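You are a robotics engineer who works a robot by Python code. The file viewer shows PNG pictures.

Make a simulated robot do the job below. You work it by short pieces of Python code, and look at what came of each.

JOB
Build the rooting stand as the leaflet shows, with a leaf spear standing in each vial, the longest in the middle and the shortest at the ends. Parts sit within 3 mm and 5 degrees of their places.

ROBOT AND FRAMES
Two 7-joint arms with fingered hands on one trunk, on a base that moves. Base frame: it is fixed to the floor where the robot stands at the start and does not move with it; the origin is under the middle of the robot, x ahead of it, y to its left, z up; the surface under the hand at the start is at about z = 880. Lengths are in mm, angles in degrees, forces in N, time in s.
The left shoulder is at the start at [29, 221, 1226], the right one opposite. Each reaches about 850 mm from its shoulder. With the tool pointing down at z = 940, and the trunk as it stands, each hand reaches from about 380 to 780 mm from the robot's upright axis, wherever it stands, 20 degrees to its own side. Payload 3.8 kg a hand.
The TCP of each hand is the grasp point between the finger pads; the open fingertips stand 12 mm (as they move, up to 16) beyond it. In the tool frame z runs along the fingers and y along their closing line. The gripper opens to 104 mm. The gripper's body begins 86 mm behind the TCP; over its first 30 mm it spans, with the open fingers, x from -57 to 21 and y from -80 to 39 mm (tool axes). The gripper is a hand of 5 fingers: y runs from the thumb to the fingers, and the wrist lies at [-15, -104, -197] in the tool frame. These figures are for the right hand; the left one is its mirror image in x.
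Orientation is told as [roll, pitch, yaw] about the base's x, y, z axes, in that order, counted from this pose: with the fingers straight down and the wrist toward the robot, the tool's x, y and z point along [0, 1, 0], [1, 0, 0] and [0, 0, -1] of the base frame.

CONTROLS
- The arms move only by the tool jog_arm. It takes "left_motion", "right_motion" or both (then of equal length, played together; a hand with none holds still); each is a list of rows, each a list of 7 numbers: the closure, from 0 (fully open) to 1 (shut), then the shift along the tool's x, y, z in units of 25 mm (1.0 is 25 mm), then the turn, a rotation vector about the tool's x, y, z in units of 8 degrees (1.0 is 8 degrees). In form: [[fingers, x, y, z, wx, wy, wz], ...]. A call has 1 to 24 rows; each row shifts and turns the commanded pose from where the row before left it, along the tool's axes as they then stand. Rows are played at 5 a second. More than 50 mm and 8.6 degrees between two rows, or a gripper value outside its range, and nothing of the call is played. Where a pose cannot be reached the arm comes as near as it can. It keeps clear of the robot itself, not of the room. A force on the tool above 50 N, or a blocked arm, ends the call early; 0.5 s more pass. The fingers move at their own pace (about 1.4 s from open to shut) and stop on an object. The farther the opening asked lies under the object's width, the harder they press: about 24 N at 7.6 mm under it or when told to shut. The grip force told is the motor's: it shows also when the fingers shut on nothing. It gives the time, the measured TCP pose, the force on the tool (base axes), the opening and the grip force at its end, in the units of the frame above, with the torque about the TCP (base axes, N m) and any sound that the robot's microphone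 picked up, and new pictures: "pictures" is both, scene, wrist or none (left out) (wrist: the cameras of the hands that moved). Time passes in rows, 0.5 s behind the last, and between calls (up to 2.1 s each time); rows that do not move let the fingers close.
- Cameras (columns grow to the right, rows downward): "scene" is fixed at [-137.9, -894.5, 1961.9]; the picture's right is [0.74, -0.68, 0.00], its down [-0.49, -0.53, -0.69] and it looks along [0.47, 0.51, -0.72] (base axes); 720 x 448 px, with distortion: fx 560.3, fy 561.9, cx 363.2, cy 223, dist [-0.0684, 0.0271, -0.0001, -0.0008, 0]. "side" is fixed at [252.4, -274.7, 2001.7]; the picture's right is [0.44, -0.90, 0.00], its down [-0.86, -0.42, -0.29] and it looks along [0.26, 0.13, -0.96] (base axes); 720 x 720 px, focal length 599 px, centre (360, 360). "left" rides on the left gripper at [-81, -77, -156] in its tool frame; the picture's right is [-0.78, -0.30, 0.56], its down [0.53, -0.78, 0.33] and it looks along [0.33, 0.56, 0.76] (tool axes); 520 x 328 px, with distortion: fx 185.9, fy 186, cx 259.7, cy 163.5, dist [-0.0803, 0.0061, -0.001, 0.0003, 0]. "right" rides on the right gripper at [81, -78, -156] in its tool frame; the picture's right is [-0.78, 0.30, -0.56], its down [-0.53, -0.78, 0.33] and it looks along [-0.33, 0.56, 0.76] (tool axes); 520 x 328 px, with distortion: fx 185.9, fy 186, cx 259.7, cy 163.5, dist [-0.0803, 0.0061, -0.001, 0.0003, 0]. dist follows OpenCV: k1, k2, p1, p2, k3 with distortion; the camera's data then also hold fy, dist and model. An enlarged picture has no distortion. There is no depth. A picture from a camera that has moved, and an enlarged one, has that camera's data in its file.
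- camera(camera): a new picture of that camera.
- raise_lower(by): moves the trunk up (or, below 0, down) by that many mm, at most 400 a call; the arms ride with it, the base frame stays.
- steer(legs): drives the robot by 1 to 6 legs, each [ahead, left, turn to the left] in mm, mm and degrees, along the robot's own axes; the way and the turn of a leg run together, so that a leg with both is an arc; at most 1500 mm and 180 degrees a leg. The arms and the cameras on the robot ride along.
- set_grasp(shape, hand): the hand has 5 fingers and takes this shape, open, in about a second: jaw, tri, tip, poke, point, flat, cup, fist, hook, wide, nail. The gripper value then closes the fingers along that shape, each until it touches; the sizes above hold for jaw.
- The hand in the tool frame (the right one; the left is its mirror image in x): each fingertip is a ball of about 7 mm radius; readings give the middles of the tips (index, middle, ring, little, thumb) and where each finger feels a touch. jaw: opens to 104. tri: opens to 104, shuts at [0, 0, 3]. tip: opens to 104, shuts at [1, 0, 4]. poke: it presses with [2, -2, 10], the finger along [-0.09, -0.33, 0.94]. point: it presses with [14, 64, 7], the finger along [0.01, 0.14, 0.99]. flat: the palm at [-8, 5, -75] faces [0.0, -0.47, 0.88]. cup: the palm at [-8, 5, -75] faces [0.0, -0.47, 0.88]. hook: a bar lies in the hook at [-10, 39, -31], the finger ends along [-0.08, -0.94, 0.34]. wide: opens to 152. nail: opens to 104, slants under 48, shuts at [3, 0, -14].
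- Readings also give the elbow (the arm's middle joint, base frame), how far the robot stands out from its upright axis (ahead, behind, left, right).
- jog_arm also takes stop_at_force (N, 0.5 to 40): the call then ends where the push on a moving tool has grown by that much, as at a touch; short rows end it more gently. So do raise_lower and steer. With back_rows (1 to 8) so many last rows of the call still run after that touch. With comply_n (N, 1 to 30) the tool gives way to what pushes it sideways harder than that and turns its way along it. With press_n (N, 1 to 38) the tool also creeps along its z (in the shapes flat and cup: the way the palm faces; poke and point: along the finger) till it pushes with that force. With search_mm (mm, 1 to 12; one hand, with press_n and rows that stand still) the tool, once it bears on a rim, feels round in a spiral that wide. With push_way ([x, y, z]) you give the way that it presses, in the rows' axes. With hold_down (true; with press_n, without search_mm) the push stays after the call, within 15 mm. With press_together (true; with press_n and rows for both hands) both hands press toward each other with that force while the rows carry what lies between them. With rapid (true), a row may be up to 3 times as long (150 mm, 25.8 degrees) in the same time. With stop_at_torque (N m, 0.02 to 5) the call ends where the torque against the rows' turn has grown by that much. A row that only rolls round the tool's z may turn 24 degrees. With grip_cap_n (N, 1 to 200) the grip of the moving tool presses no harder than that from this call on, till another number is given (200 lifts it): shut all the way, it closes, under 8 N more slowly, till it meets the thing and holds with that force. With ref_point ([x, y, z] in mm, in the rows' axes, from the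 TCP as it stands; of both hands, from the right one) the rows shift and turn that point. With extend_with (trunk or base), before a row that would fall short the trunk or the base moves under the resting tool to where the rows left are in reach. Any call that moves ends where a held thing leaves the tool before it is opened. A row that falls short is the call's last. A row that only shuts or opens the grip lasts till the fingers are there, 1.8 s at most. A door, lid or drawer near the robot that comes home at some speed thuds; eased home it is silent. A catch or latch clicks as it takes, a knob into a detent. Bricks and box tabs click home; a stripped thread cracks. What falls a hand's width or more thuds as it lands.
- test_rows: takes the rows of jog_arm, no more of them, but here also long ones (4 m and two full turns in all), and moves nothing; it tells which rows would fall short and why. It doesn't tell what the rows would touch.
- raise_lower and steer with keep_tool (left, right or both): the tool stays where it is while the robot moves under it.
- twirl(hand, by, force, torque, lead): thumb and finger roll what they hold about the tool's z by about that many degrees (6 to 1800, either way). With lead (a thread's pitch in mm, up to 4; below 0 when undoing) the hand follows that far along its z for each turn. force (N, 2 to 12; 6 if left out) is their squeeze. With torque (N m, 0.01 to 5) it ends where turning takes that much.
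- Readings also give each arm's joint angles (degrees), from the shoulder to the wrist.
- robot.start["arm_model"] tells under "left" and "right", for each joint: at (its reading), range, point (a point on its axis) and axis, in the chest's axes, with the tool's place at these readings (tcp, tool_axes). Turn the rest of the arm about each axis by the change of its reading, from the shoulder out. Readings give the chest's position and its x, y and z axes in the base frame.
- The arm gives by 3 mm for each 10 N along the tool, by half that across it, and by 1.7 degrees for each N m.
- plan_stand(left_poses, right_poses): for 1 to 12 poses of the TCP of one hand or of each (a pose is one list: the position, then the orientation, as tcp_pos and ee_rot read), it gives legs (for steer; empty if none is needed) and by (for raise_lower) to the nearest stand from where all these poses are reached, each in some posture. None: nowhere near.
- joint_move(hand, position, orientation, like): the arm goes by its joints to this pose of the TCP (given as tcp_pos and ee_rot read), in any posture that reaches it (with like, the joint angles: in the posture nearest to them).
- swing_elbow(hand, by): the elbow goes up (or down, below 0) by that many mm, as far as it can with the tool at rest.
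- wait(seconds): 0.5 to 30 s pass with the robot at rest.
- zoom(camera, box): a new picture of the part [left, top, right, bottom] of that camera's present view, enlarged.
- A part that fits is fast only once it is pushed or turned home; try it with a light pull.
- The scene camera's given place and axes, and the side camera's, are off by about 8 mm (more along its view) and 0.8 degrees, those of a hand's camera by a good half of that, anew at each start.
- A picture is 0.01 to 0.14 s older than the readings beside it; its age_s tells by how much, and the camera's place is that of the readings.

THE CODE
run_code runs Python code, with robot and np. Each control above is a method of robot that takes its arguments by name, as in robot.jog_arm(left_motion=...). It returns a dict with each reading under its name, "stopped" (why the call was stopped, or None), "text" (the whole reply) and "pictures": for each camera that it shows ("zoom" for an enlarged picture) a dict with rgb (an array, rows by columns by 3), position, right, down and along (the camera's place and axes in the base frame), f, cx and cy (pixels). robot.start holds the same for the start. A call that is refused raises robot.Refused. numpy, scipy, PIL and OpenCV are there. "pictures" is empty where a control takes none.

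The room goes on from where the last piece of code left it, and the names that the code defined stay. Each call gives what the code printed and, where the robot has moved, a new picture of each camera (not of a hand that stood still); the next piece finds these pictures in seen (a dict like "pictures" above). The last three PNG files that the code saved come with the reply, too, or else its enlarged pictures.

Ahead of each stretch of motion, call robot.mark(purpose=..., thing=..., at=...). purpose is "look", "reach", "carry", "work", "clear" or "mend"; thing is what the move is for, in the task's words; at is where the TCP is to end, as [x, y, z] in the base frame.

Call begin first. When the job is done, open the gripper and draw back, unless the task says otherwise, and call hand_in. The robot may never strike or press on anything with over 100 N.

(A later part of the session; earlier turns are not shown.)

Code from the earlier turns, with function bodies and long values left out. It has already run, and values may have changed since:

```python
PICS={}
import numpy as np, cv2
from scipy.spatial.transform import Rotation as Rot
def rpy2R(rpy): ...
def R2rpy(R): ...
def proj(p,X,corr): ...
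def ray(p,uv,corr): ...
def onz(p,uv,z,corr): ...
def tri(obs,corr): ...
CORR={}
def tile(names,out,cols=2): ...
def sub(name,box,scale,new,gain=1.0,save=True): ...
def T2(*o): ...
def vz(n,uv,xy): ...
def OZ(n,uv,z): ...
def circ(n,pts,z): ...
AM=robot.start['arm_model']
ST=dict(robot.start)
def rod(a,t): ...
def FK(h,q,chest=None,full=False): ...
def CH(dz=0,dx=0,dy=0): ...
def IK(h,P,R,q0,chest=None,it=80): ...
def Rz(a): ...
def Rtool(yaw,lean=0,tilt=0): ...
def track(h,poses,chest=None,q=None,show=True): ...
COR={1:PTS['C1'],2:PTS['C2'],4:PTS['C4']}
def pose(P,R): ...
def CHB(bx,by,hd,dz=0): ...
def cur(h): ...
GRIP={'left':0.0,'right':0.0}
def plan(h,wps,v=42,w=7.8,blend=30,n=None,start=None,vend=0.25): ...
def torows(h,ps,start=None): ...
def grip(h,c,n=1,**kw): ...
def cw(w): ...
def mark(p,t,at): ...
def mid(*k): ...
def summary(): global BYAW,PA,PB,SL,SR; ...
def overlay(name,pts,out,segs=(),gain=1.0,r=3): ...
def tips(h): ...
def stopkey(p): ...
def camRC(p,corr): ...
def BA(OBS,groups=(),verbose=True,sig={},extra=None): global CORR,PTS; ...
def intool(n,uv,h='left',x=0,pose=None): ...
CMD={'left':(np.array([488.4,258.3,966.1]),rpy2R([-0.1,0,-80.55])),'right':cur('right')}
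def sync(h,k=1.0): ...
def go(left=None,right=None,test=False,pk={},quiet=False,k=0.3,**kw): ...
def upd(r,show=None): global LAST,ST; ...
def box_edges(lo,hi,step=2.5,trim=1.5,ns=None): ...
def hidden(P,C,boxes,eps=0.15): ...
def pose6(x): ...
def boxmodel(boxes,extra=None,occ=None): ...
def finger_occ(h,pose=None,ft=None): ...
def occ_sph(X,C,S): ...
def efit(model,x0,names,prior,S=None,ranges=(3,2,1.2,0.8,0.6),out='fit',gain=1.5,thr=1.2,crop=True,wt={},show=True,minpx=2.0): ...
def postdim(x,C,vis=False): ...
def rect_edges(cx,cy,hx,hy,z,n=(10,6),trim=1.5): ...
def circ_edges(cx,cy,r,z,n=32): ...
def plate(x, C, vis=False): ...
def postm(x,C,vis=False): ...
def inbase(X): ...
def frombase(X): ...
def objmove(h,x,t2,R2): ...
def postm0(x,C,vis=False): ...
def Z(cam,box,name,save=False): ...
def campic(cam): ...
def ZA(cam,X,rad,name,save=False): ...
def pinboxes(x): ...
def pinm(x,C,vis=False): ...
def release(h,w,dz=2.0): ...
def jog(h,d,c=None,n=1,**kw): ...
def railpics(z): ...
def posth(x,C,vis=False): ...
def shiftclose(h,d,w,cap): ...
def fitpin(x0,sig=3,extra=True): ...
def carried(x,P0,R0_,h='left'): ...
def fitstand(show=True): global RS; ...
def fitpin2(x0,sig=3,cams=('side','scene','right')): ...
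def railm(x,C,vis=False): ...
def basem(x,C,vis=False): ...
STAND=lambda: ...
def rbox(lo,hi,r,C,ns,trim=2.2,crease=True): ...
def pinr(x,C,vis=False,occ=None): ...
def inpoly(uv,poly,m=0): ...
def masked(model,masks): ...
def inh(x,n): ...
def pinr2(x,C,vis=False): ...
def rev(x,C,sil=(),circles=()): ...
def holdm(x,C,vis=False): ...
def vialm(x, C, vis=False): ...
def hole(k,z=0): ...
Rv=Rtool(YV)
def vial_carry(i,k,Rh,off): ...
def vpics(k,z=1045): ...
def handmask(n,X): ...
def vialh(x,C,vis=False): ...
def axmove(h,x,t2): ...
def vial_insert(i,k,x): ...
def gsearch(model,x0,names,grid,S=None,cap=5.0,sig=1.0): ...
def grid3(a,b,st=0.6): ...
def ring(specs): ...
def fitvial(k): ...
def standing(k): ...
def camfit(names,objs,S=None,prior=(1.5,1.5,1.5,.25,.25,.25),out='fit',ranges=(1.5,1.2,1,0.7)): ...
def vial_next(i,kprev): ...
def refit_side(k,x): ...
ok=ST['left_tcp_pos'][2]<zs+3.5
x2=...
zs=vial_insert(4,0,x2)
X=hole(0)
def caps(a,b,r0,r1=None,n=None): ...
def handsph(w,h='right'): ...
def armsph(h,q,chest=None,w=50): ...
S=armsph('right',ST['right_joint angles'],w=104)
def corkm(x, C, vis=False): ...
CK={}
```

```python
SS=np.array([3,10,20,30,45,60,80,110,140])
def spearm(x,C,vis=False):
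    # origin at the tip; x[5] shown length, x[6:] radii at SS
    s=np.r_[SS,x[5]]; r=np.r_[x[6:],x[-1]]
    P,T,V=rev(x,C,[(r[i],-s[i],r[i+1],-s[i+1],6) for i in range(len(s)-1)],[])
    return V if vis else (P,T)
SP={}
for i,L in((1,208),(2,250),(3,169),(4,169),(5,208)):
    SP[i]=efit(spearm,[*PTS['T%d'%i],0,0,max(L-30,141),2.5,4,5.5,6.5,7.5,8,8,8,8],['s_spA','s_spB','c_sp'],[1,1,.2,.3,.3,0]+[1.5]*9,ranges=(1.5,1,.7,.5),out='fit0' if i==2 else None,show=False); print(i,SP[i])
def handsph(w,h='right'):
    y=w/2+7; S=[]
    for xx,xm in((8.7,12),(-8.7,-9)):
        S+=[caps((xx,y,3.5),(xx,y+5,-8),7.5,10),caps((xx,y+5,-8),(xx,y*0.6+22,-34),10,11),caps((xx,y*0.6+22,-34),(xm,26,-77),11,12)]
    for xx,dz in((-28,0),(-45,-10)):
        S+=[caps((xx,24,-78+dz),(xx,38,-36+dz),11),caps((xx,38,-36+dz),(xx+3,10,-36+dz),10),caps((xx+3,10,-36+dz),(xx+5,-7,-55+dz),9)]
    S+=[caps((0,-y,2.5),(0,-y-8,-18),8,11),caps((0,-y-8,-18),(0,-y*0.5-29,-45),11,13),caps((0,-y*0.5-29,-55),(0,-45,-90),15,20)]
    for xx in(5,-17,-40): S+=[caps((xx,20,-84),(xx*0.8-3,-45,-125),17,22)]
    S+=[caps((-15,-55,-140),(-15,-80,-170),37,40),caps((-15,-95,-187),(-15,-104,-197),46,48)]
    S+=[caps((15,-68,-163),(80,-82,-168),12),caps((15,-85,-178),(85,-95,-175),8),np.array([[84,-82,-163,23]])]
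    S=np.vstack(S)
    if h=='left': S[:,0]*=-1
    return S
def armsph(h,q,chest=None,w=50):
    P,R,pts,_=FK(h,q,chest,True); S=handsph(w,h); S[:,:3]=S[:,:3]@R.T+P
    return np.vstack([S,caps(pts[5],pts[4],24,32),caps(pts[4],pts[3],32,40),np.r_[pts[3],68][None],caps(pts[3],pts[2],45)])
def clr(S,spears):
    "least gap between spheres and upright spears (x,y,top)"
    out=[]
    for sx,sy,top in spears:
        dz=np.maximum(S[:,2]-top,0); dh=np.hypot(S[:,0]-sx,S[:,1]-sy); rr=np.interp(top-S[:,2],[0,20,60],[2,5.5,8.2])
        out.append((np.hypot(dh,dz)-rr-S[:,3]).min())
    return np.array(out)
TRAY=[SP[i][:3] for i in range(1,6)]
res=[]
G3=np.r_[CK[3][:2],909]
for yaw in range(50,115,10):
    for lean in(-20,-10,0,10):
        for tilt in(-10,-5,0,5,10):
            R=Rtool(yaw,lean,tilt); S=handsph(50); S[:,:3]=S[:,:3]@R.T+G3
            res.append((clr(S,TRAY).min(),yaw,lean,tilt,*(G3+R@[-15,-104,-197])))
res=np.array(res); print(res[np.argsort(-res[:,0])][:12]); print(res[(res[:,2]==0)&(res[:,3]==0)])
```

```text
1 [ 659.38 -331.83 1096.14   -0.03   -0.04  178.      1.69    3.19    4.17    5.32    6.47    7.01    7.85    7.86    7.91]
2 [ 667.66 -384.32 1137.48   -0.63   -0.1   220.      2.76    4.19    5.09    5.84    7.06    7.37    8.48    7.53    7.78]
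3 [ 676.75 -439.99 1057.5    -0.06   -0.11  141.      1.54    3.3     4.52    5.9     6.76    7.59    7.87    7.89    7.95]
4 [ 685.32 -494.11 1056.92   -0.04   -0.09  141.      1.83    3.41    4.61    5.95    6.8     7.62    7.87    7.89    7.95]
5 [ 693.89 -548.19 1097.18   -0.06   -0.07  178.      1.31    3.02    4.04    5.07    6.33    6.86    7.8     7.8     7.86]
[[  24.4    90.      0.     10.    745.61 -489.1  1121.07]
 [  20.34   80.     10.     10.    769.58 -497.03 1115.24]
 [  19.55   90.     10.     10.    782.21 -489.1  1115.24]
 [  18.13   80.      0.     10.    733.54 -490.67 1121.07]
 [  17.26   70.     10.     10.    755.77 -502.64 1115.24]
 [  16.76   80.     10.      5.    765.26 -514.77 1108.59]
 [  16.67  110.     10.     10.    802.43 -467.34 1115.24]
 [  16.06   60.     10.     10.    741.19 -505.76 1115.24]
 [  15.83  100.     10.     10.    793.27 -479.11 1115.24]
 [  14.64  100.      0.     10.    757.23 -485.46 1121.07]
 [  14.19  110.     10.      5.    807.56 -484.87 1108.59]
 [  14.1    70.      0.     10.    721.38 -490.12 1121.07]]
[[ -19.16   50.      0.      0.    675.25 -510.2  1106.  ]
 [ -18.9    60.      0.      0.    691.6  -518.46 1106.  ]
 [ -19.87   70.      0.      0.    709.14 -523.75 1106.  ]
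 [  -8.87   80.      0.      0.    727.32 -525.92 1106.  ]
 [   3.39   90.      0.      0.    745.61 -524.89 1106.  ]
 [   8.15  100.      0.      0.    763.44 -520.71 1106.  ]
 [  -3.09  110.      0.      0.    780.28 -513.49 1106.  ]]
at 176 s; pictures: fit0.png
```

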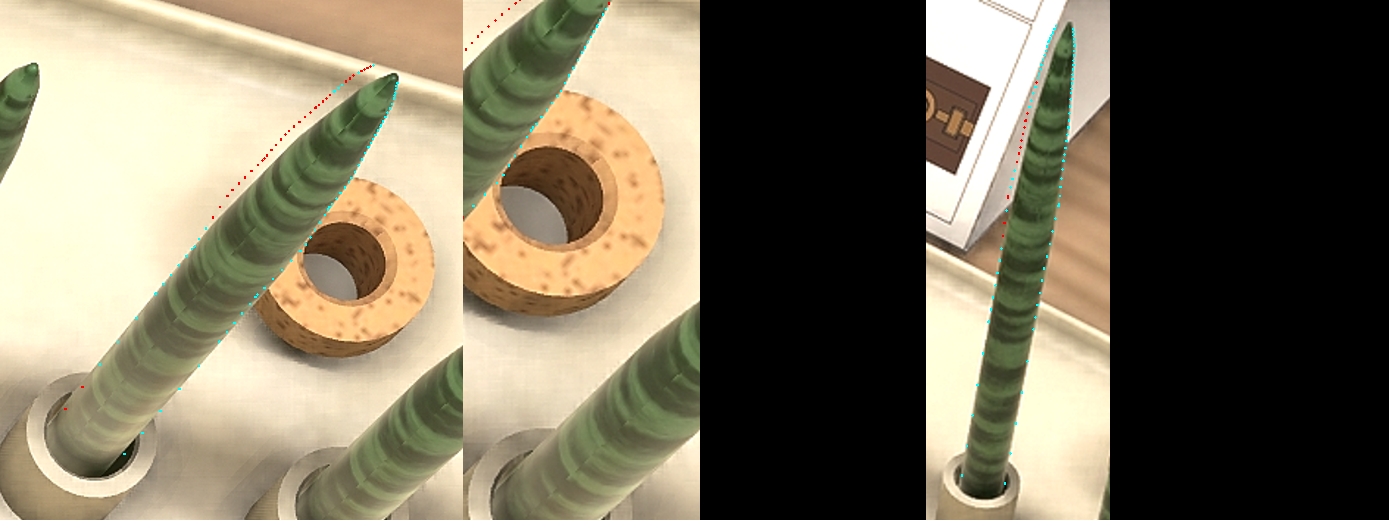

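```python
SP[2][:5]=[667.4,-385.7,1137.6,0,0]; TRAY=[SP[i][:3] for i in range(1,6)]
def swivels(h,P,R,chest,q0):
    "solutions for several elbow heights"
    out=[]
    for q3 in(-100,-80,-60,-40,-20):
        q=np.array(q0,float); q[2]=q3; rg=np.array(AM[h]['range'])
        for k in range(60):
            p,r,pts,axs=FK(h,q,chest,True); e=np.r_[(P-p)/300,Rot.from_matrix(R@r.T).as_rotvec()]
            J=np.r_[np.cross(axs,p-pts).T/300,axs.T]; J[:,2]=0
            dq=J.T@np.linalg.solve(J@J.T+1e-4*np.eye(6),e); dq*=min(1,0.3/max(np.abs(dq).max(),1e-9)); q=np.clip(q+np.degrees(dq),rg[:,0],rg[:,1])
            if np.abs(e).max()<1e-4: break
        if np.abs(e).max()<2e-3: out.append((q,np.minimum(q-rg[:,0],rg[:,1]-q).min(),pts[3]))
    return out
for b in[(90,-335,15,0),(80,-350,25,0),(75,-375,30,0),(75,-375,30,60)]:
    ch=CHB(*b); print(b)
    for yaw,lean,tilt in[(90,0,8),(85,10,5),(85,15,3),(75,15,5),(75,20,3)]:
        R=Rtool(yaw,lean,tilt)
        print('  ',yaw,lean,tilt,[(int(q[2]),int(mg),int(el[2]),int(clr(armsph('right',q,ch),TRAY).min())) for q,mg,el in swivels('right',G3,R,ch,[60,30,-60,50,90,-80,-60])])
```

```text
(90, -335, 15, 0)
   90 0 8 [(-100, 41, 1194, 14), (-80, 45, 1164, 8), (-60, 38, 1134, 3), (-40, 30, 1105, 2), (-20, 23, 1081, 7)]
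   85 10 5 [(-100, 31, 1183, 4), (-80, 31, 1164, -2), (-60, 31, 1146, -7), (-40, 27, 1129, -9), (-20, 22, 1117, -5)]
   85 15 3 []
   75 15 5 [(-100, 29, 1180, -1), (-80, 31, 1162, -7), (-60, 31, 1144, -13), (-40, 28, 1128, -17), (-20, 23, 1116, -14)]
   75 20 3 []
(80, -350, 25, 0)
   90 0 8 [(-100, 43, 1201, 13), (-80, 48, 1171, 6), (-60, 42, 1140, 0), (-40, 34, 1107, -4), (-20, 25, 1074, -1)]
   85 10 5 [(-100, 33, 1192, 6), (-80, 41, 1167, -2), (-60, 36, 1141, -11), (-40, 29, 1114, -19), (-20, 22, 1090, -17)]
   85 15 3 [(-100, 27, 1184, 2), (-80, 36, 1163, -5), (-60, 31, 1142, -14), (-40, 26, 1122, -22), (-20, 20, 1105, -22)]
   75 15 5 [(-100, 31, 1190, 2), (-80, 43, 1165, -3), (-60, 38, 1140, -11), (-40, 31, 1113, -20), (-20, 24, 1089, -24)]
   75 20 3 [(-100, 24, 1182, 0), (-80, 38, 1161, -5), (-60, 34, 1140, -11), (-40, 28, 1119, -16), (-20, 22, 1101, -23)]
(75, -375, 30, 0)
   90 0 8 [(-100, 44, 1203, 12), (-80, 50, 1175, 6), (-60, 44, 1145, 0), (-40, 37, 1112, -6), (-20, 28, 1076, -6)]
   85 10 5 [(-100, 33, 1195, 8), (-80, 44, 1170, 0), (-60, 39, 1143, -9), (-40, 32, 1115, -19), (-20, 24, 1086, -24)]
   85 15 3 [(-100, 27, 1188, 5), (-80, 39, 1166, -1), (-60, 34, 1142, -9), (-40, 28, 1118, -18), (-20, 21, 1096, -25)]
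   75 15 5 [(-100, 31, 1194, 5), (-80, 44, 1168, 0), (-60, 41, 1142, -7), (-40, 34, 1114, -15), (-20, 26, 1086, -23)]
   75 20 3 [(-100, 25, 1186, 5), (-80, 39, 1164, 0), (-60, 37, 1141, -4), (-40, 31, 1116, -9), (-20, 24, 1093, -17)]
(75, -375, 30, 60)
   90 0 8 [(-100, 41, 1238, 19), (-80, 54, 1211, 13), (-60, 49, 1183, 7), (-40, 42, 1152, 2), (-20, 34, 1119, 0)]
   85 10 5 [(-100, 30, 1228, 12), (-80, 44, 1205, 8), (-60, 42, 1181, 0), (-40, 36, 1157, -8), (-20, 29, 1133, -13)]
   85 15 3 [(-100, 23, 1217, 10), (-80, 33, 1200, 4), (-60, 33, 1182, -2), (-40, 32, 1164, -10), (-20, 27, 1149, -16)]
   75 15 5 [(-100, 27, 1226, 11), (-80, 42, 1203, 4), (-60, 44, 1180, -2), (-40, 38, 1156, -10), (-20, 31, 1133, -19)]
   75 20 3 [(-100, 20, 1215, 7), (-80, 34, 1198, 2), (-60, 34, 1180, -4), (-40, 34, 1162, -11), (-20, 29, 1146, -19)]
at 176 s; pictures: none, as the robot has not moved
```

```python
out=[]
for by in(-220,-260,-300,-340):
  for hd,ub in((12,40),(20,25),(28,8)):
    bx=(ub-by*0.175)/0.985
    for dz in(0,60,110):
        ch=CHB(bx,by,hd,dz)
        for yaw,lean,tilt in[(90,0,9),(82,3,9),(95,-3,9)]:
            s=swivels('right',G3,Rtool(yaw,lean,tilt),ch,[60,30,-60,50,90,-80,-60])
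            if len(s)>=4:
                cl=[clr(armsph('right',q,ch),TRAY).min() for q,mg,el in s]
                out.append((cl[1],cl[0],cl[2],min(cl),bx,by,hd,dz,yaw,lean,tilt,s[1][1],s[1][0][3]))
out=np.array(out); print(out[np.argsort(-out[:,0])][:25].round(0).astype(int))
```

```text
[[  23   23   23   23   64 -220   20  110   90    0    9   15   17]
 [  23   23   23   22   61 -300   28  110   90    0    9   43   45]
 [  23   23   23   23   47 -220   28   60   90    0    9   40   42]
 [  23   23   22   20   47 -220   28    0   90    0    9   41   51]
 [  23   23   23   23   47 -220   28  110   90    0    9   27   29]
 [  23   23   20   17   69 -340   28  110   90    0    9   47   49]
 [  23   23   23   23   54 -260   28  110   90    0    9   37   39]
 [  23   23   23   21   54 -260   28   60   90    0    9   47   49]
 [  23   23   23   23   72 -260   20  110   90    0    9   31   33]
 [  23   23   22   21   72 -260   20   60   90    0    9   43   45]
 [  23   23   23   23   79 -300   20  110   90    0    9   37   39]
 [  23   23   23   23   64 -220   20   60   90    0    9   35   37]
 [  23   23   20   19   86 -340   20  110   90    0    9   41   43]
 [  23   23   21   21   64 -220   20    0   90    0    9   40   47]
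 [  23   23   23   23   94 -300   12  110   90    0    9   25   27]
 [  23   23   23   23   80 -220   12    0   90    0    9   37   39]
 [  23   23   23   23   80 -220   12   60   90    0    9   23   25]
 [  23   23   23   23   87 -260   12   60   90    0    9   34   36]
 [  23   23   23   23  101 -340   12  110   90    0    9   30   32]
 [  23   23   23   23   94 -300   12  110   82    3    9   23   25]
 [  23   23   23   23   80 -220   12   60   82    3    9   21   23]
 [  23   23   22   22   87 -260   12   60   82    3    9   33   35]
 [  23   23   21   21  101 -340   12  110   82    3    9   29   31]
 [  23   23   23   23   72 -260   20  110   82    3    9   29   31]
 [  23   23   22   21   79 -300   20  110   82    3    9   36   38]]
at 176 s; pictures: none, as the robot has not moved
```

```python
B2=(81,-262,12,40); ch=CHB(*B2)
Q0=[60,50,-60,100,70,-80,20]
def best(h,P,R,obst,w=50,ch_=None,q0=Q0):
    q,e,er,mg,el=IK(h,np.array(P,float),R,q0,ch_ or ch); return q,e+er,mg,clr(armsph(h,q,ch_ or ch,w),obst).min() if len(obst) else 99
for i in(1,2,4,5):
    G=np.r_[CK[i][:2],909]; res=[]
    for yaw in range(-20,115,10):
        for lean in(-20,-15,-10,0,10):
            for tilt in(-8,-4,0,4):
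                R=Rtool(yaw,lean,tilt); S=handsph(50); S[:,:3]=S[:,:3]@R.T+G
                res.append((clr(S,TRAY).min(),yaw,lean,tilt))
    res=np.array(res); o=res[np.argsort(-np.minimum(res[:,0],30)+0.25*np.abs(res[:,2])+0.6*np.abs(res[:,3]))][:5]
    print('cork',i)
    for c_,yaw,lean,tilt in o:
        q,e,mg,cl=best('right',G,Rtool(yaw,lean,tilt),TRAY); print('   ',round(c_),yaw,lean,tilt,q.round(0),'err %.1f margin %.0f clr %.0f'%(e,mg,cl))
print('C3',best('right',G3,Rtool(90,0,9),TRAY,q0=[60,30,-60,50,90,-80,-60]))
for k in(4,2,0):
    for yaw in(12,25,40):
        for z in(1020,1060,1160,1250):
            q,e,mg,cl=best('right',np.r_[hole(k)[:2],z],Rtool(yaw),[]); print(k,yaw,z,q.round(0),'err %.1f margin %.0f'%(e,mg))
```

```text
cork 1
    53 110.0 0.0 0.0 [ 45.  56. -53.  96. 100. -73. -73.] err 0.0 margin 42 clr 53
    67 0.0 0.0 0.0 [ 41.  61. -64. 127.  22. -77.  78.] err 0.0 margin 17 clr 67
    67 10.0 0.0 0.0 [ 38.  64. -61. 127.  25. -68.  68.] err 0.0 margin 17 clr 67
    52 80.0 0.0 0.0 [ 36.  65. -50. 108.  88. -53. -40.] err 0.0 margin 36 clr 52
    61 20.0 0.0 0.0 [ 37.  67. -59. 126.  30. -60.  57.] err 0.0 margin 18 clr 61
cork 2
    12 110.0 -20.0 0.0 [ 34.  56. -36.  88.  97. -67. -95.] err 0.0 margin 48 clr 12
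    12 110.0 -20.0 -4.0 [ 31.  53. -31.  85.  99. -71. -99.] err 0.0 margin 44 clr 12
    12 110.0 -20.0 4.0 [ 37.  58. -41.  91.  95. -63. -91.] err 0.0 margin 52 clr 12
    7 110.0 -15.0 0.0 [ 39.  55. -40.  84.  98. -71. -93.] err 0.0 margin 44 clr 7
    12 110.0 -20.0 -8.0 [  30.   50.  -27.   81.  101.  -75. -103.] err 0.0 margin 40 clr 12
cork 4
    20 110.0 -20.0 0.0 [  28.   59.  -23.   75.  103.  -78. -112.] err 0.0 margin 37 clr 20
    21 110.0 -20.0 -4.0 [  29.   57.  -21.   70.  104.  -82. -116.] err 0.0 margin 33 clr 21
    20 110.0 -20.0 4.0 [  27.   62.  -26.   79.  101.  -74. -109.] err 0.0 margin 41 clr 20
    15 110.0 -15.0 0.0 [  36.   59.  -31.   71.  104.  -81. -110.] err 0.0 margin 34 clr 15
    21 110.0 -20.0 -8.0 [  31.   55.  -21.   65.  106.  -86. -119.] err 0.0 margin 29 clr 21
cork 5
    155 110.0 0.0 0.0 [  32.   91.  -55.   96.  127.  -70. -108.] err 0.0 margin 37 clr 155
    164 -20.0 0.0 0.0 [ 34. 105. -72. 136.  20. -51. 103.] err 0.0 margin 8 clr 164
    161 10.0 0.0 0.0 [ 35. 111. -76. 131.  22. -22.  76.] err 0.0 margin 13 clr 161
    161 0.0 0.0 0.0 [ 35. 110. -75. 133.  18. -31.  88.] err 0.0 margin 11 clr 161
    153 90.0 0.0 0.0 [ 53.  97. -80. 102. 132. -55. -96.] err 0.0 margin 32 clr 153
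C3 (array([ 68.27,  29.2 , -54.16,  35.46,  86.97, -79.05, -81.34]), np.float64(2.6863375278144836e-13), np.float64(33.458014814737226), np.float64(23.02379548846089))
4 12 1020 [ 91.  38. -97. 135.  45. -90.  99.] err 0.0 margin 9
4 12 1060 [102.  38. -99. 136.  55. -88. 100.] err 0.0 margin 8
4 12 1160 [120.  39. -95. 133.  76. -88.  95.] err 0.0 margin 11
4 12 1250 [130.  38. -89. 124.  90. -91.  87.] err 0.0 margin 20
4 25 1020 [ 81.  44. -89. 136.  42. -84.  80.] err 0.0 margin 8
4 25 1060 [ 93.  44. -91. 137.  52. -83.  82.] err 0.0 margin 7
4 25 1160 [113.  44. -89. 134.  74. -83.  80.] err 0.0 margin 10
4 25 1250 [124.  42. -84. 126.  89. -87.  73.] err 0.0 margin 18
4 40 1020 [ 71.  49. -79. 136.  44. -76.  59.] err 0.0 margin 8
4 40 1060 [ 83.  49. -81. 137.  53. -76.  61.] err 0.0 margin 7
4 40 1160 [105.  49. -82. 134.  75. -77.  61.] err 0.0 margin 10
4 40 1250 [117.  46. -78. 126.  90. -82.  56.] err 0.0 margin 18
2 12 1020 [  99.   16. -102.  121.   53.  -89.  108.] err 0.0 margin 23
2 12 1060 [ 108.   16. -102.  122.   61.  -87.  109.] err 0.0 margin 22
2 12 1160 [123.  18. -96. 119.  79. -86. 102.] err 0.0 margin 25
2 12 1250 [131.  19. -90. 112.  91. -90.  93.] err 0.0 margin 25
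2 25 1020 [ 91.  23. -97. 124.  46. -85.  92.] err 0.0 margin 20
2 25 1060 [101.  22. -97. 125.  56. -83.  93.] err 0.0 margin 19
2 25 1160 [117.  23. -92. 122.  75. -82.  89.] err 0.0 margin 22
2 25 1250 [126.  23. -86. 114.  88. -86.  81.] err 0.0 margin 29
2 40 1020 [ 82.  28. -89. 125.  44. -79.  71.] err 0.0 margin 19
2 40 1060 [ 92.  28. -90. 126.  53. -78.  74.] err 0.0 margin 18
2 40 1160 [110.  28. -87. 123.  73. -77.  71.] err 0.0 margin 21
2 40 1250 [120.  27. -82. 116.  87. -81.  65.] err 0.0 margin 28
0 12 1020 [  98.   -2. -101.  103.   56.  -89.  109.] err 0.0 margin 21
0 12 1060 [ 107.   -2. -100.  104.   65.  -87.  109.] err 0.0 margin 21
0 12 1160 [122.  -0. -96. 102.  81. -86. 103.] err 0.0 margin 23
0 12 1250 [131.   0. -90.  95.  91. -90.  94.] err 0.0 margin 23
0 25 1020 [ 93.   4. -98. 107.  50. -85.  95.] err 0.0 margin 27
0 25 1060 [102.   4. -97. 108.  59. -83.  96.] err 0.0 margin 27
0 25 1160 [118.   4. -93. 106.  76. -82.  91.] err 0.0 margin 27
0 25 1250 [127.   5. -87.  98.  87. -85.  83.] err 0.0 margin 28
0 40 1020 [ 86.   9. -92. 110.  46. -79.  77.] err 0.0 margin 32
0 40 1060 [ 95.   9. -93. 111.  54. -78.  78.] err 0.0 margin 32
0 40 1160 [112.  10. -89. 108.  73. -77.  75.] err 0.0 margin 33
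0 40 1250 [122.   9. -84. 101.  85. -80.  68.] err 0.0 margin 32
at 176 s; pictures: none, as the robot has not moved
```

```python
B2=(81,-262,12,0); ch=CHB(*B2)
print('C3',[(int(q[2]),int(mg),int(el[2]),int(clr(armsph('right',q,ch),TRAY).min())) for q,mg,el in swivels('right',G3,Rtool(90,0,9),ch,[60,30,-60,50,90,-80,-60])])
for z in(1020,1060): print(best('right',np.r_[hole(4)[:2],z],Rtool(15),[]))
print(best('right',np.r_[CK[5][:2],909],Rtool(40),[]),best('right',[478,-600,1100],Rtool(45),[]))
CL=np.array([-81,-77,-156.]); s0=PICS['start_left']; RCL=rpy2R([0,0,0]).T@camRC(s0,{})[0]
def viewL(P,R,X):
    q=(np.array(X)-(P+R@CL))@(R@RCL); return np.c_[259.7+186*q[:,0]/q[:,2],163.5+186*q[:,1]/q[:,2]]
XS=[hole(k,z) for k in(0,4) for z in(100,150)]
bx0,by0,h0=ST['robot x, y, heading']
def pre(P,R):
    D=Rz(h0-B2[2]); return np.array([bx0,by0,0])+D@(np.array(P)-[B2[0],B2[1],0]),D@R
for P,R in[((585,110,1090),Rtool(-80,0,-15)),((585,110,1090),Rtool(-90,0,-25)),((585,110,1080),Rtool(-100,0,-20)),((585,100,1080),Rtool(-90,15,-20)),((585,100,1080),Rtool(-90,-15,-20))]:
    P=np.array(P,float); p0,r0=pre(P,R); q,e,er,mg,el=IK('left',p0,r0,ST['left_joint angles'])
    print('cam',(P+R@CL).round(0),viewL(P,R,XS).round(0).tolist(),q.round(0),round(e+er,1),round(mg))
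```

```text
C3 [(-100, 38, 1192, 23), (-80, 39, 1168, 20), (-60, 34, 1144, 18), (-40, 28, 1123, 18), (-20, 22, 1105, 21)]
(array([ 99.79,  39.56, -97.04, 136.03,  53.95, -87.46,  95.86]), np.float64(2.5641591952400184e-13), np.float64(7.968371734172166), 99)
(array([108.66,  39.63, -96.43, 135.72,  63.21, -86.41,  95.11]), np.float64(3.0526549495070536e-13), np.float64(8.278482923327232), 99)
(array([ 60.23, 113.87, -87.76, 124.21, 107.75, -24.77, -34.02]), np.float64(1.3439838231312435e-13), np.float64(19.794366280000887), 99) (array([ 94.98, 118.16, -77.93, 124.54, 113.6 , -67.87, -27.65]), np.float64(3.7653076902848446e-13), np.float64(19.4565853554504), 99)
cam [ 485.  209. 1221.] [[395.0, 88.0], [388.0, 57.0], [333.0, 58.0], [323.0, 36.0]] [ 81.  39. -53.  47. 115. -99. -80.] 0.0 16
cam [ 504.  246. 1199.] [[376.0, 106.0], [364.0, 80.0], [320.0, 93.0], [309.0, 76.0]] [  87.   26.  -43.   17.  107. -115.  -97.] 5.4 0
cam [ 527.  248. 1200.] [[344.0, 99.0], [331.0, 75.0], [288.0, 93.0], [277.0, 77.0]] [  95.   18.  -56.    2.  106. -115. -112.] 13.2 0
cam [ 476.  226. 1175.] [[371.0, 62.0], [348.0, 35.0], [310.0, 62.0], [293.0, 47.0]] [ 74.  41. -44.  52. 117. -99. -96.] 0.0 16
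cam [ 538.  226. 1217.] [[366.0, 125.0], [364.0, 98.0], [310.0, 97.0], [305.0, 78.0]] [  88.   25.  -53.   19.  110. -114.  -85.] 18.1 1
at 176 s; pictures: none, as the robot has not moved
```

```python
P=CMD['left'][0]
OBSP=(np.array([595,65,1090.]),Rtool(-80,0,-15)); p0,r0=pre(*OBSP)
W=[(P+[0,0,50],None,None),(p0,r0,None)]
go(left=W,test=True,pk=dict(blend=14))
mark('clear','vial 5',p0); grip('left',cw(50))
go(left=W,pk=dict(blend=14))
standing(0)
th=np.radians(B2[2]-h0); V=np.array([[np.sin(th),-(1-np.cos(th))],[1-np.cos(th),np.sin(th)]])/th
al=np.linalg.solve(V,(Rz(-h0)@[B2[0]-bx0,B2[1]-by0,0])[:2]); print(al)
mark('reach','corks (step square to the table)',cur('right')[0])
r=upd(robot.steer(legs=[[float(al[0]),float(al[1]),float(B2[2]-h0)]],keep_tool='right'),['left','right'])
print(ST['robot x, y, heading'],ST['chest position'],ST['right_elbow'])
CMD['left']=cur('left'); CMD['right']=cur('right')
```

```text
left 17 rows: every row is in reach
left P [410.3, -42.2, 1002.3] rot [0.8, 0.1, 5.7] F [0.03, 0.23, 0.58] T [-0.02, 0.0, -0.01] w 50.2 g 0.1 q [96, 54, -97, 130, 51, -82, 86]
left P [544.0, 41.9, 1090.3] rot [-0.2, -15.2, -92.0] F [-0.2, 0.9, -0.8] T [0.02, 0.0, 0.01] w 50.1 g 0.0 q [89, 42, -75, 54, 132, -88, -79]
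  meas-cmd [-1.73  0.21  0.3 ]
  cs 65 med|e| 0.11 mm;  ss 66 med|e| 0.08 mm;
vial in hole 0 [  0.72  -0.13 101.56] 1010.1218503682579
[  96.5  -102.43]
left P [593.7, 66.3, 1090.1] rot [-0.1, -15.1, -80.0] F [-0.3, 0.8, 0.0] T [-0.01, 0.03, -0.03] w 50.1 g 0.0 q [89, 42, -75, 54, 132, -88, -79]
right P [478.8, -597.6, 1099.8] rot [-0.1, -0.3, 44.9] F [0.3, -0.4, 0.4] T [-0.02, 0.01, 0.01] w 103.6 g 0.0 q [61, 126, -57, 125, 131, -52, -39]
[82.0, -260.3, 11.9] [69.9, -262.1, 1229.2] [90.6, -740.7, 1323.7]
at 185 s; pictures: scene, left, side, fit0.png
```

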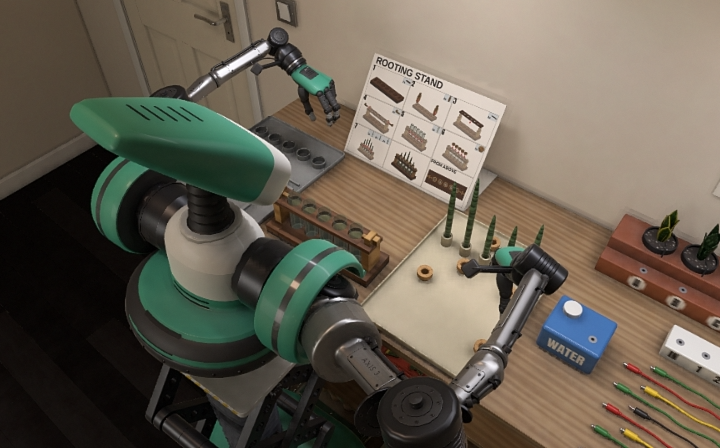

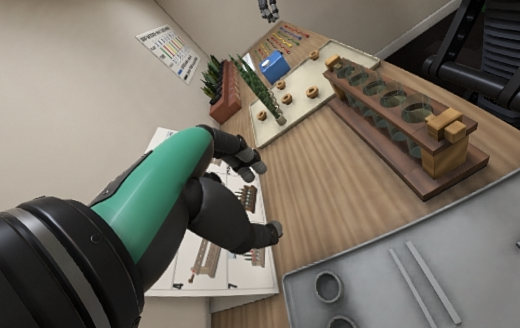

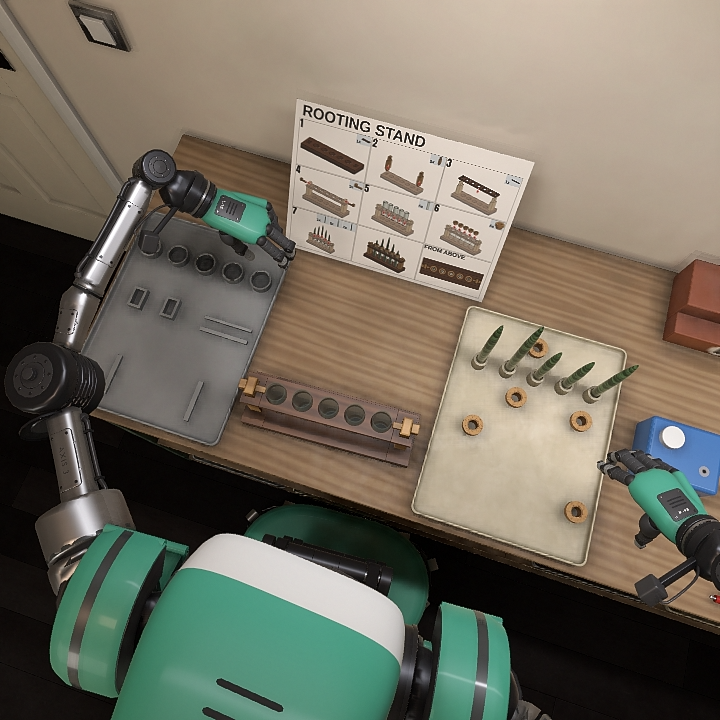

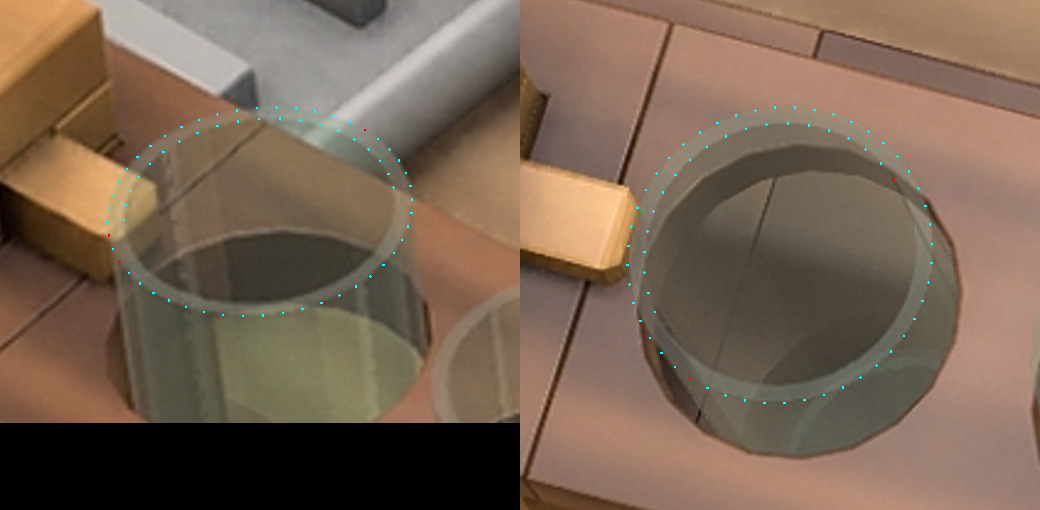

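```python
fitstand(False)
VT={k:standing(k)[:3] for k in range(5)}
def rims(x,C,vis=False):
    o=[rev([*VT[k],0,0],C,[],[(16.95,0,32,'all')]) for k in x]
    if vis: return np.concatenate([a[2] for a in o])
    return np.vstack([a[0] for a in o]),np.vstack([a[1] for a in o])
ZA('left',frombase([0,0,60]),170,'lw'); ZA('left',frombase([0,-70,90]),80,'lw2')
camfit(['lw','lw2'],STAND()+[(rims,range(5))],out='fit')
mark('reach','cork 1',[CK[5][0],CK[5][1],909])
upd(robot.set_grasp(shape='tri',hand='right')); GRIP['right']=0.0
Rc=Rtool(25); G=np.r_[CK[5][:2]-[1.5,1],932]+Rc@[0,1,0]
W=[(G+[0,0,40],Rc,cw(56)),(G,None,None)]
go(right=W,test=True); go(right=W,pk=dict(v=32,blend=10),k=0.2)
P,R=cur('right'); print(ST['right_fingertips'])
ZA('scene',P,50,'c8'); ZA('right',P-[0,0,15],50,'r8'); ZA('side',P,50,'s8')
tile([overlay('c8',tips('right'),None,gain=1.3),overlay('r8',tips('right'),None,gain=1.3),overlay('s8',tips('right'),None,gain=1.3)],'tipsR',2)
```

```text
rail [ 431.47 -129.14  989.47   -0.04    0.05   11.76] [ 0.45  0.45 80.91]
L [403.67   4.87 977.18  -0.13   0.08  11.44] hole [  0.57 137.35  85.81]
R [ 459.26 -263.65  977.37    0.09   -0.1    11.58] hole [   0.21 -136.92   86.01]
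  cs 66 med|e| 0.10 mm;  ss 67 med|e| 0.09 mm;
vial in hole 0 [  0.71  -0.13 101.57] 1010.1335975133989
  cs 66 med|e| 0.08 mm;  ss 66 med|e| 0.09 mm;
vial in hole 1 [  1.25   0.01 101.54] 1010.1073496789343
  cs 63 med|e| 0.07 mm;  ss 61 med|e| 0.09 mm;
vial in hole 2 [  0.35  -0.91 101.62] 1010.1815935742352
  cs 64 med|e| 0.04 mm;  ss 63 med|e| 0.09 mm;
vial in hole 3 [  0.86  -0.91 101.56] 1010.1262032858538
  cs 65 med|e| 0.04 mm;  ss 64 med|e| 0.10 mm;
vial in hole 4 [  1.08  -0.87 101.43] 1009.9969215445766
  lw 902 med|e| 0.29 mm;  lw2 526 med|e| 0.23 mm;
  camfit left [-0.48  2.84  2.01  0.14  0.2  -0.42] world [ 2.48  0.77 -2.38]
right 7 rows: every row is in reach
right P [477.8, -595.8, 931.9] rot [0.2, -0.1, 24.9] F [0.5, 0.4, -0.1] T [0.03, -0.02, -0.04] w 55.1 g 0.1 q [27, 123, -62, 131, 90, -8, 6]
  meas-cmd [ 1.37  0.21 -0.1 ]
[[9.1, 35.3, 4.0], [-8.8, 35.3, 3.6], [-24.8, -6.7, -55.0], [-36.2, -8.7, -60.8], [0.4, -36.7, 2.4]]
at 188 s; pictures: scene, right, side, fit0.png, fit.png, tipsR.png
```

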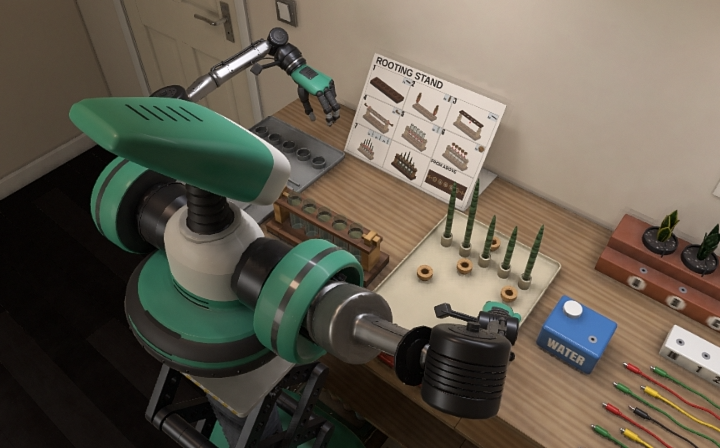

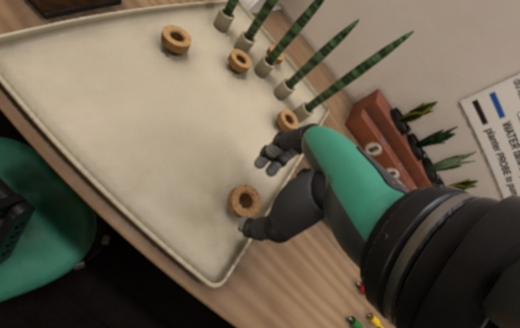

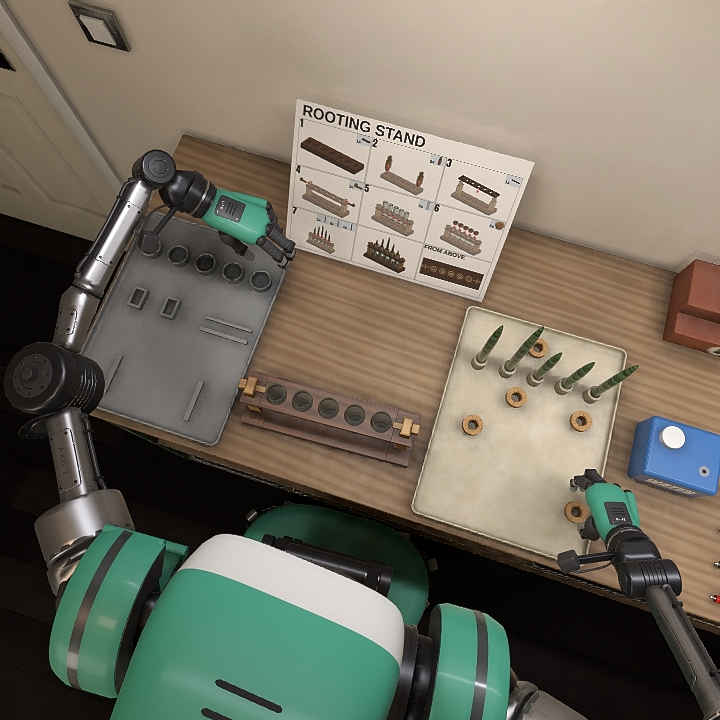

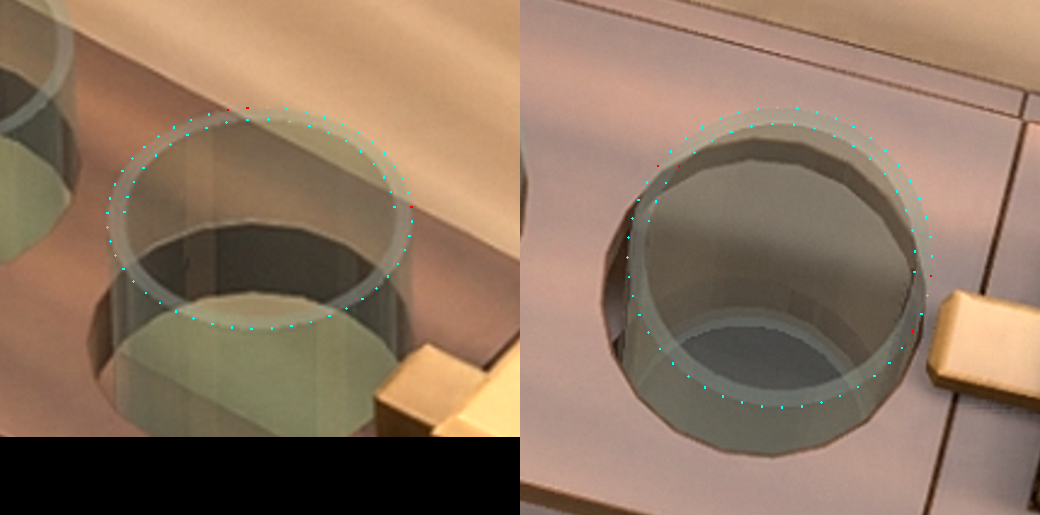

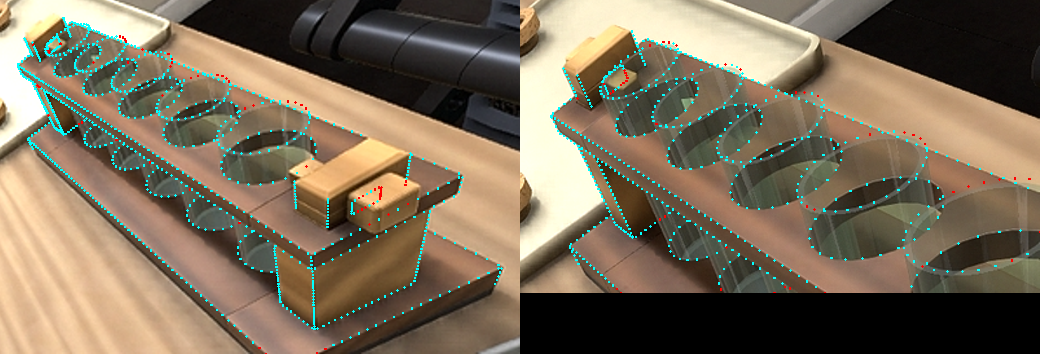

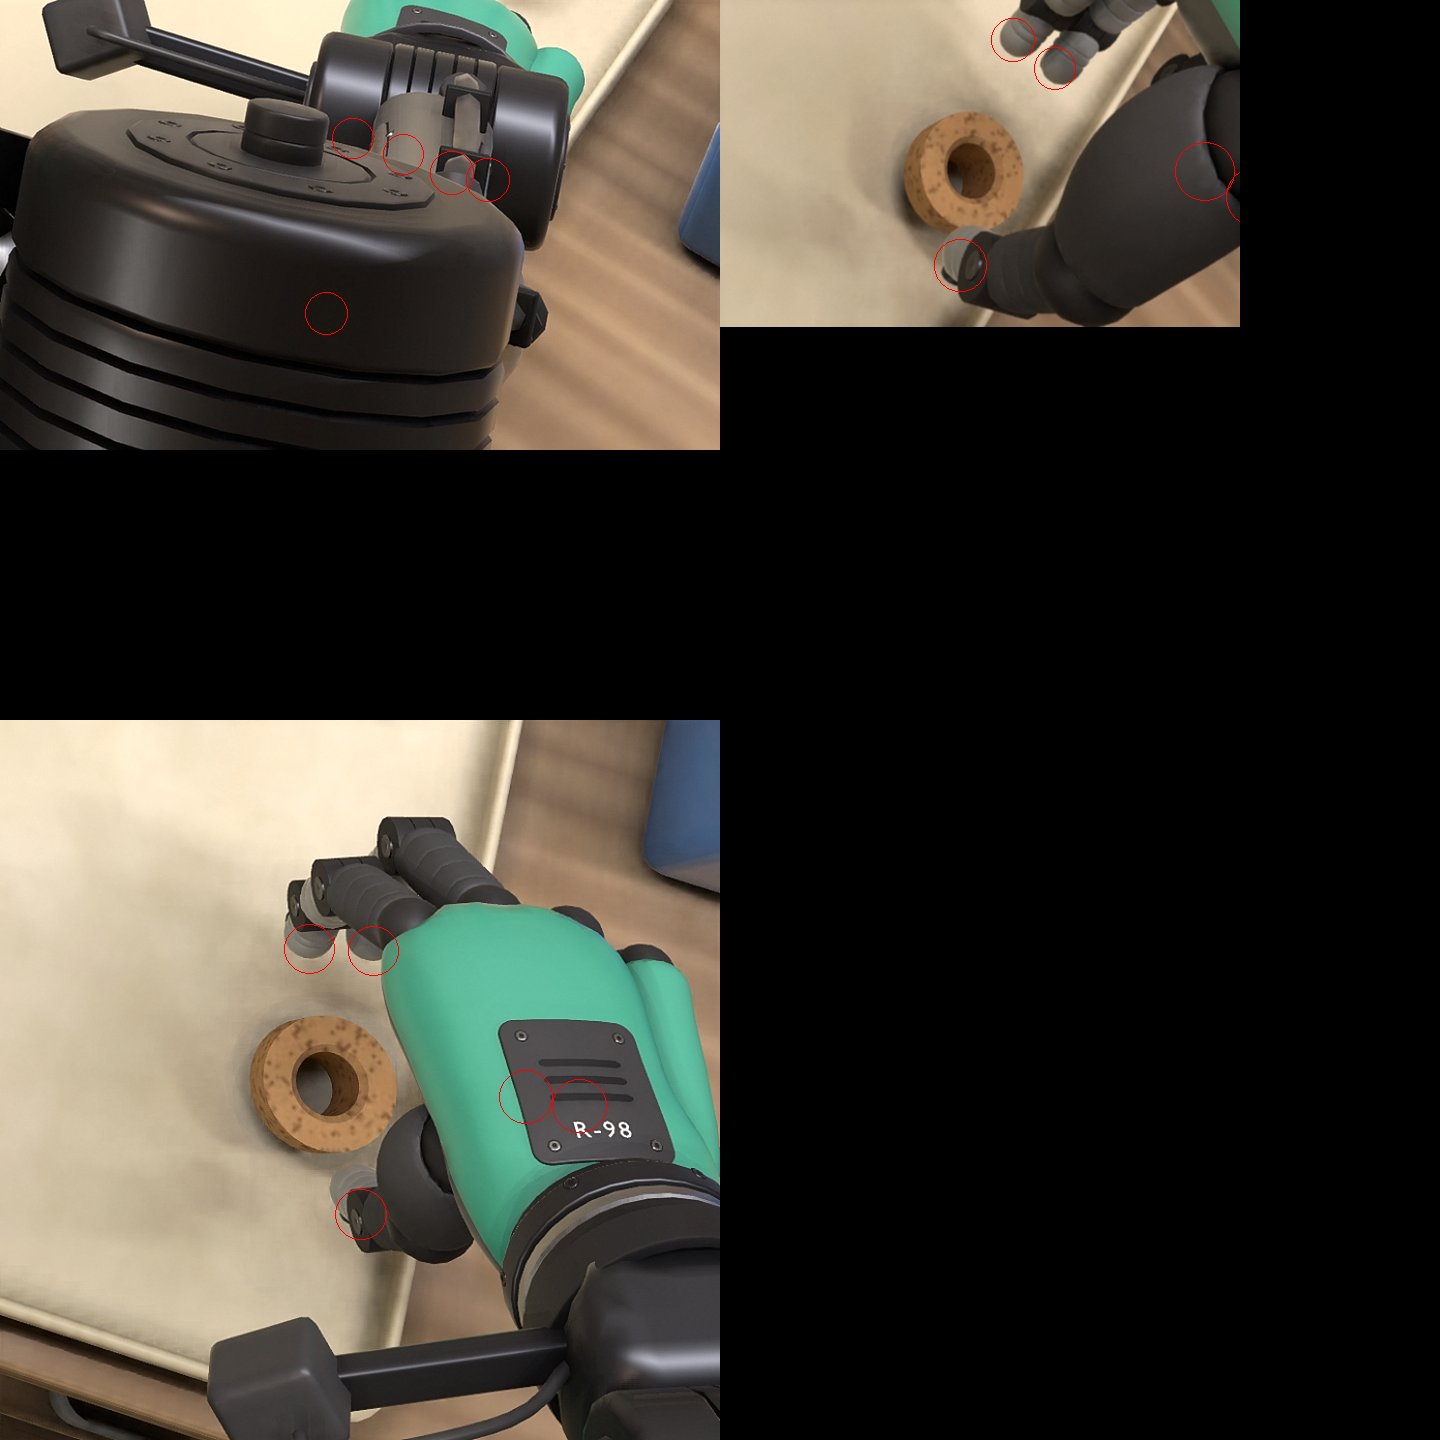

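```python
tp=tips('right')
for i,uv in((0,(310,212)),(4,(354,471))): print(OZ('s8',uv,tp[i][2])-tp[i][:3])
SPR={'S':[1.6,3.3,4.55,5.9,6.8,7.6,7.87,7.9,7.9],'M':[1.5,3.1,4.1,5.2,6.4,6.95,7.8,7.85,7.9],'L':[1.4,2.9,3.8,4.7,5.9,6.6,7.3,7.85,7.9]}
KIND={1:'M',2:'L',3:'S',4:'S',5:'M'}; LEN={'S':169,'M':208.6,'L':249.3}
for i in SP: SP[i]=np.r_[SP[i][:3],0,0,max(LEN[KIND[i]]-30,141),SPR[KIND[i]]]
ZA('right',CK[5],45,'ra'); ZA('right',[580,-400,915],90,'rb'); ZA('right',[680,-500,960],110,'rc')
def camfit(names,objs,S=None,prior=(1.5,1.5,1.5,.25,.25,.25),out='fit',ranges=(1.5,1.2,1,0.7),span=4.8):
    p=PICS[names[0]]; camRC(p,CORR); CORR.pop(p['_k'],None); R,C=camRC(p,CORR)
    W=[m(x,C) for m,x in objs]; X=np.vstack([w[0] for w in W]); T=np.vstack([w[1] for w in W]); V=np.concatenate([m(x,C,True) for m,x in objs])&(((X-C)@R[:,2])>50)
    X=X[V];T=T[V]; V=~handmask(names[0],X); X=X[V];T=T[V]
    def m(x,C_,vis=False):
        if vis: return np.ones(len(X),bool)
        D=R@Rot.from_rotvec(np.radians(x[3:6])).as_matrix().T@R.T
        return C+(X-C-R@x[:3])@D.T,T@D.T
    g=gsearch(m,np.zeros(6),names,grid3(span,span,span/6)@R.T,S,cap=6,sig=1.2)
    x=efit(m,np.r_[-R.T@g,0,0,0],names,np.array(prior),S=S,out=out,ranges=ranges)
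    CORR[p['_k']]=x; R2,C2=camRC(p,CORR); Pt=cur(p['cam'])[0]; d=C2+R2@R.T@(Pt-C)-Pt
    print('  camfit',p['cam'],x,'TCP offset in world',d)
    return d
d=camfit(['ra','rb','rc'],[(corkm,CK[i]) for i in CK]+[(spearm,SP[i]) for i in SP],span=7.2)
sub('r8',(220,0,400,320),3,'rt',1.4,save=False); Ro_,Co=camRC(PICS['rt'],CORR)
overlay('rt',[np.r_[t[:3]+d,7] for t in tp],'tipsR2')
```

```text
[4.5  1.72 0.  ]
[5.08 4.2  0.  ]
  ra 87 med|e| 0.09 mm;  rb 440 med|e| 0.13 mm;  rc 635 med|e| 0.17 mm;
  camfit right [ 0.52 -3.52  0.61 -0.12 -0.28  0.03] TCP offset in world [1.55 2.76 0.38]
at 188 s; pictures: fit.png, tipsR2.png
```

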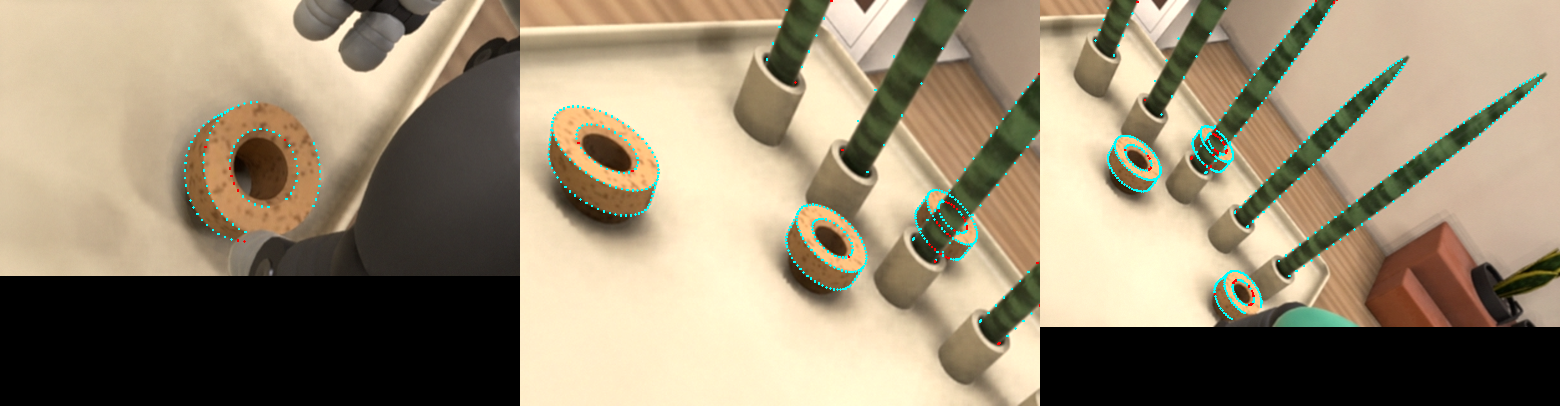

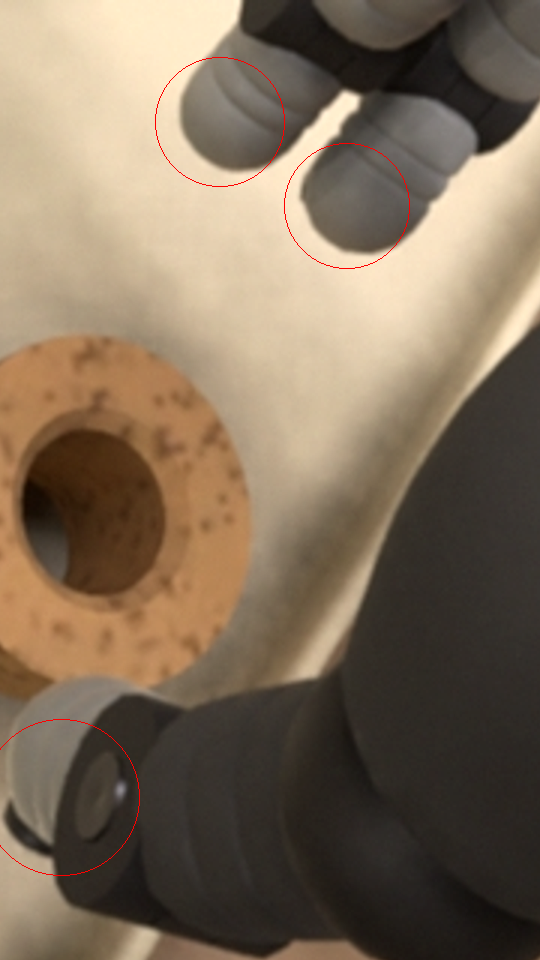

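```python
CORR['right'][:3]+=[-2.3,2.0,0]
OFFR=np.array([4.0,3.2,2.3])
def toward(h,target,R=None):
    "commanded pose that brings the reading to target"
    return CMD[h][0]+np.array(target)-cur(h)[0]
def corkG(i,R): return np.r_[CK[i][:2],906.4]-R@[0,-1.0,3.4]-OFFR
G=toward('right',corkG(5,Rc))
go(right=[(G+[0,0,14],Rc,None),(G,None,None)],pk=dict(v=10,blend=3),k=0)
grip('right',1.0,grip_cap_n=12); print(ST['right_fingertips'])
ZA('right',CK[5],45,'ra',True)
```

```text
right P [472.2, -599.1, 908.2] rot [0.2, -0.1, 24.9] F [0.2, 0.4, -0.8] T [0.01, 0.01, 0.04] w 55.1 g 0.1 q [31, 119, -69, 130, 74, -8, 17]
  meas-cmd [-0.63 -0.73  0.62]
right P [472.1, -599.4, 908.2] rot [0.1, 0.0, 25.0] F [0.16, 0.02, -0.1] T [0.01, 0.0, 0.0] w 31.4 g 12.1 q [31, 119, -69, 130, 74, -8, 17]
  touch [[8.1, 15.9, 4.5], [-6.2, 16.1, 4.3], None, None, [1.2, -19.7, 3.8]]
[[9.7, 22.1, 4.5], [-8.3, 20.9, 4.8], [-25.8, -7.4, -57.5], [-36.8, -7.4, -62.6], [0.0, -25.2, 2.6]]
at 191 s; pictures: scene, right, side, ra.png
```

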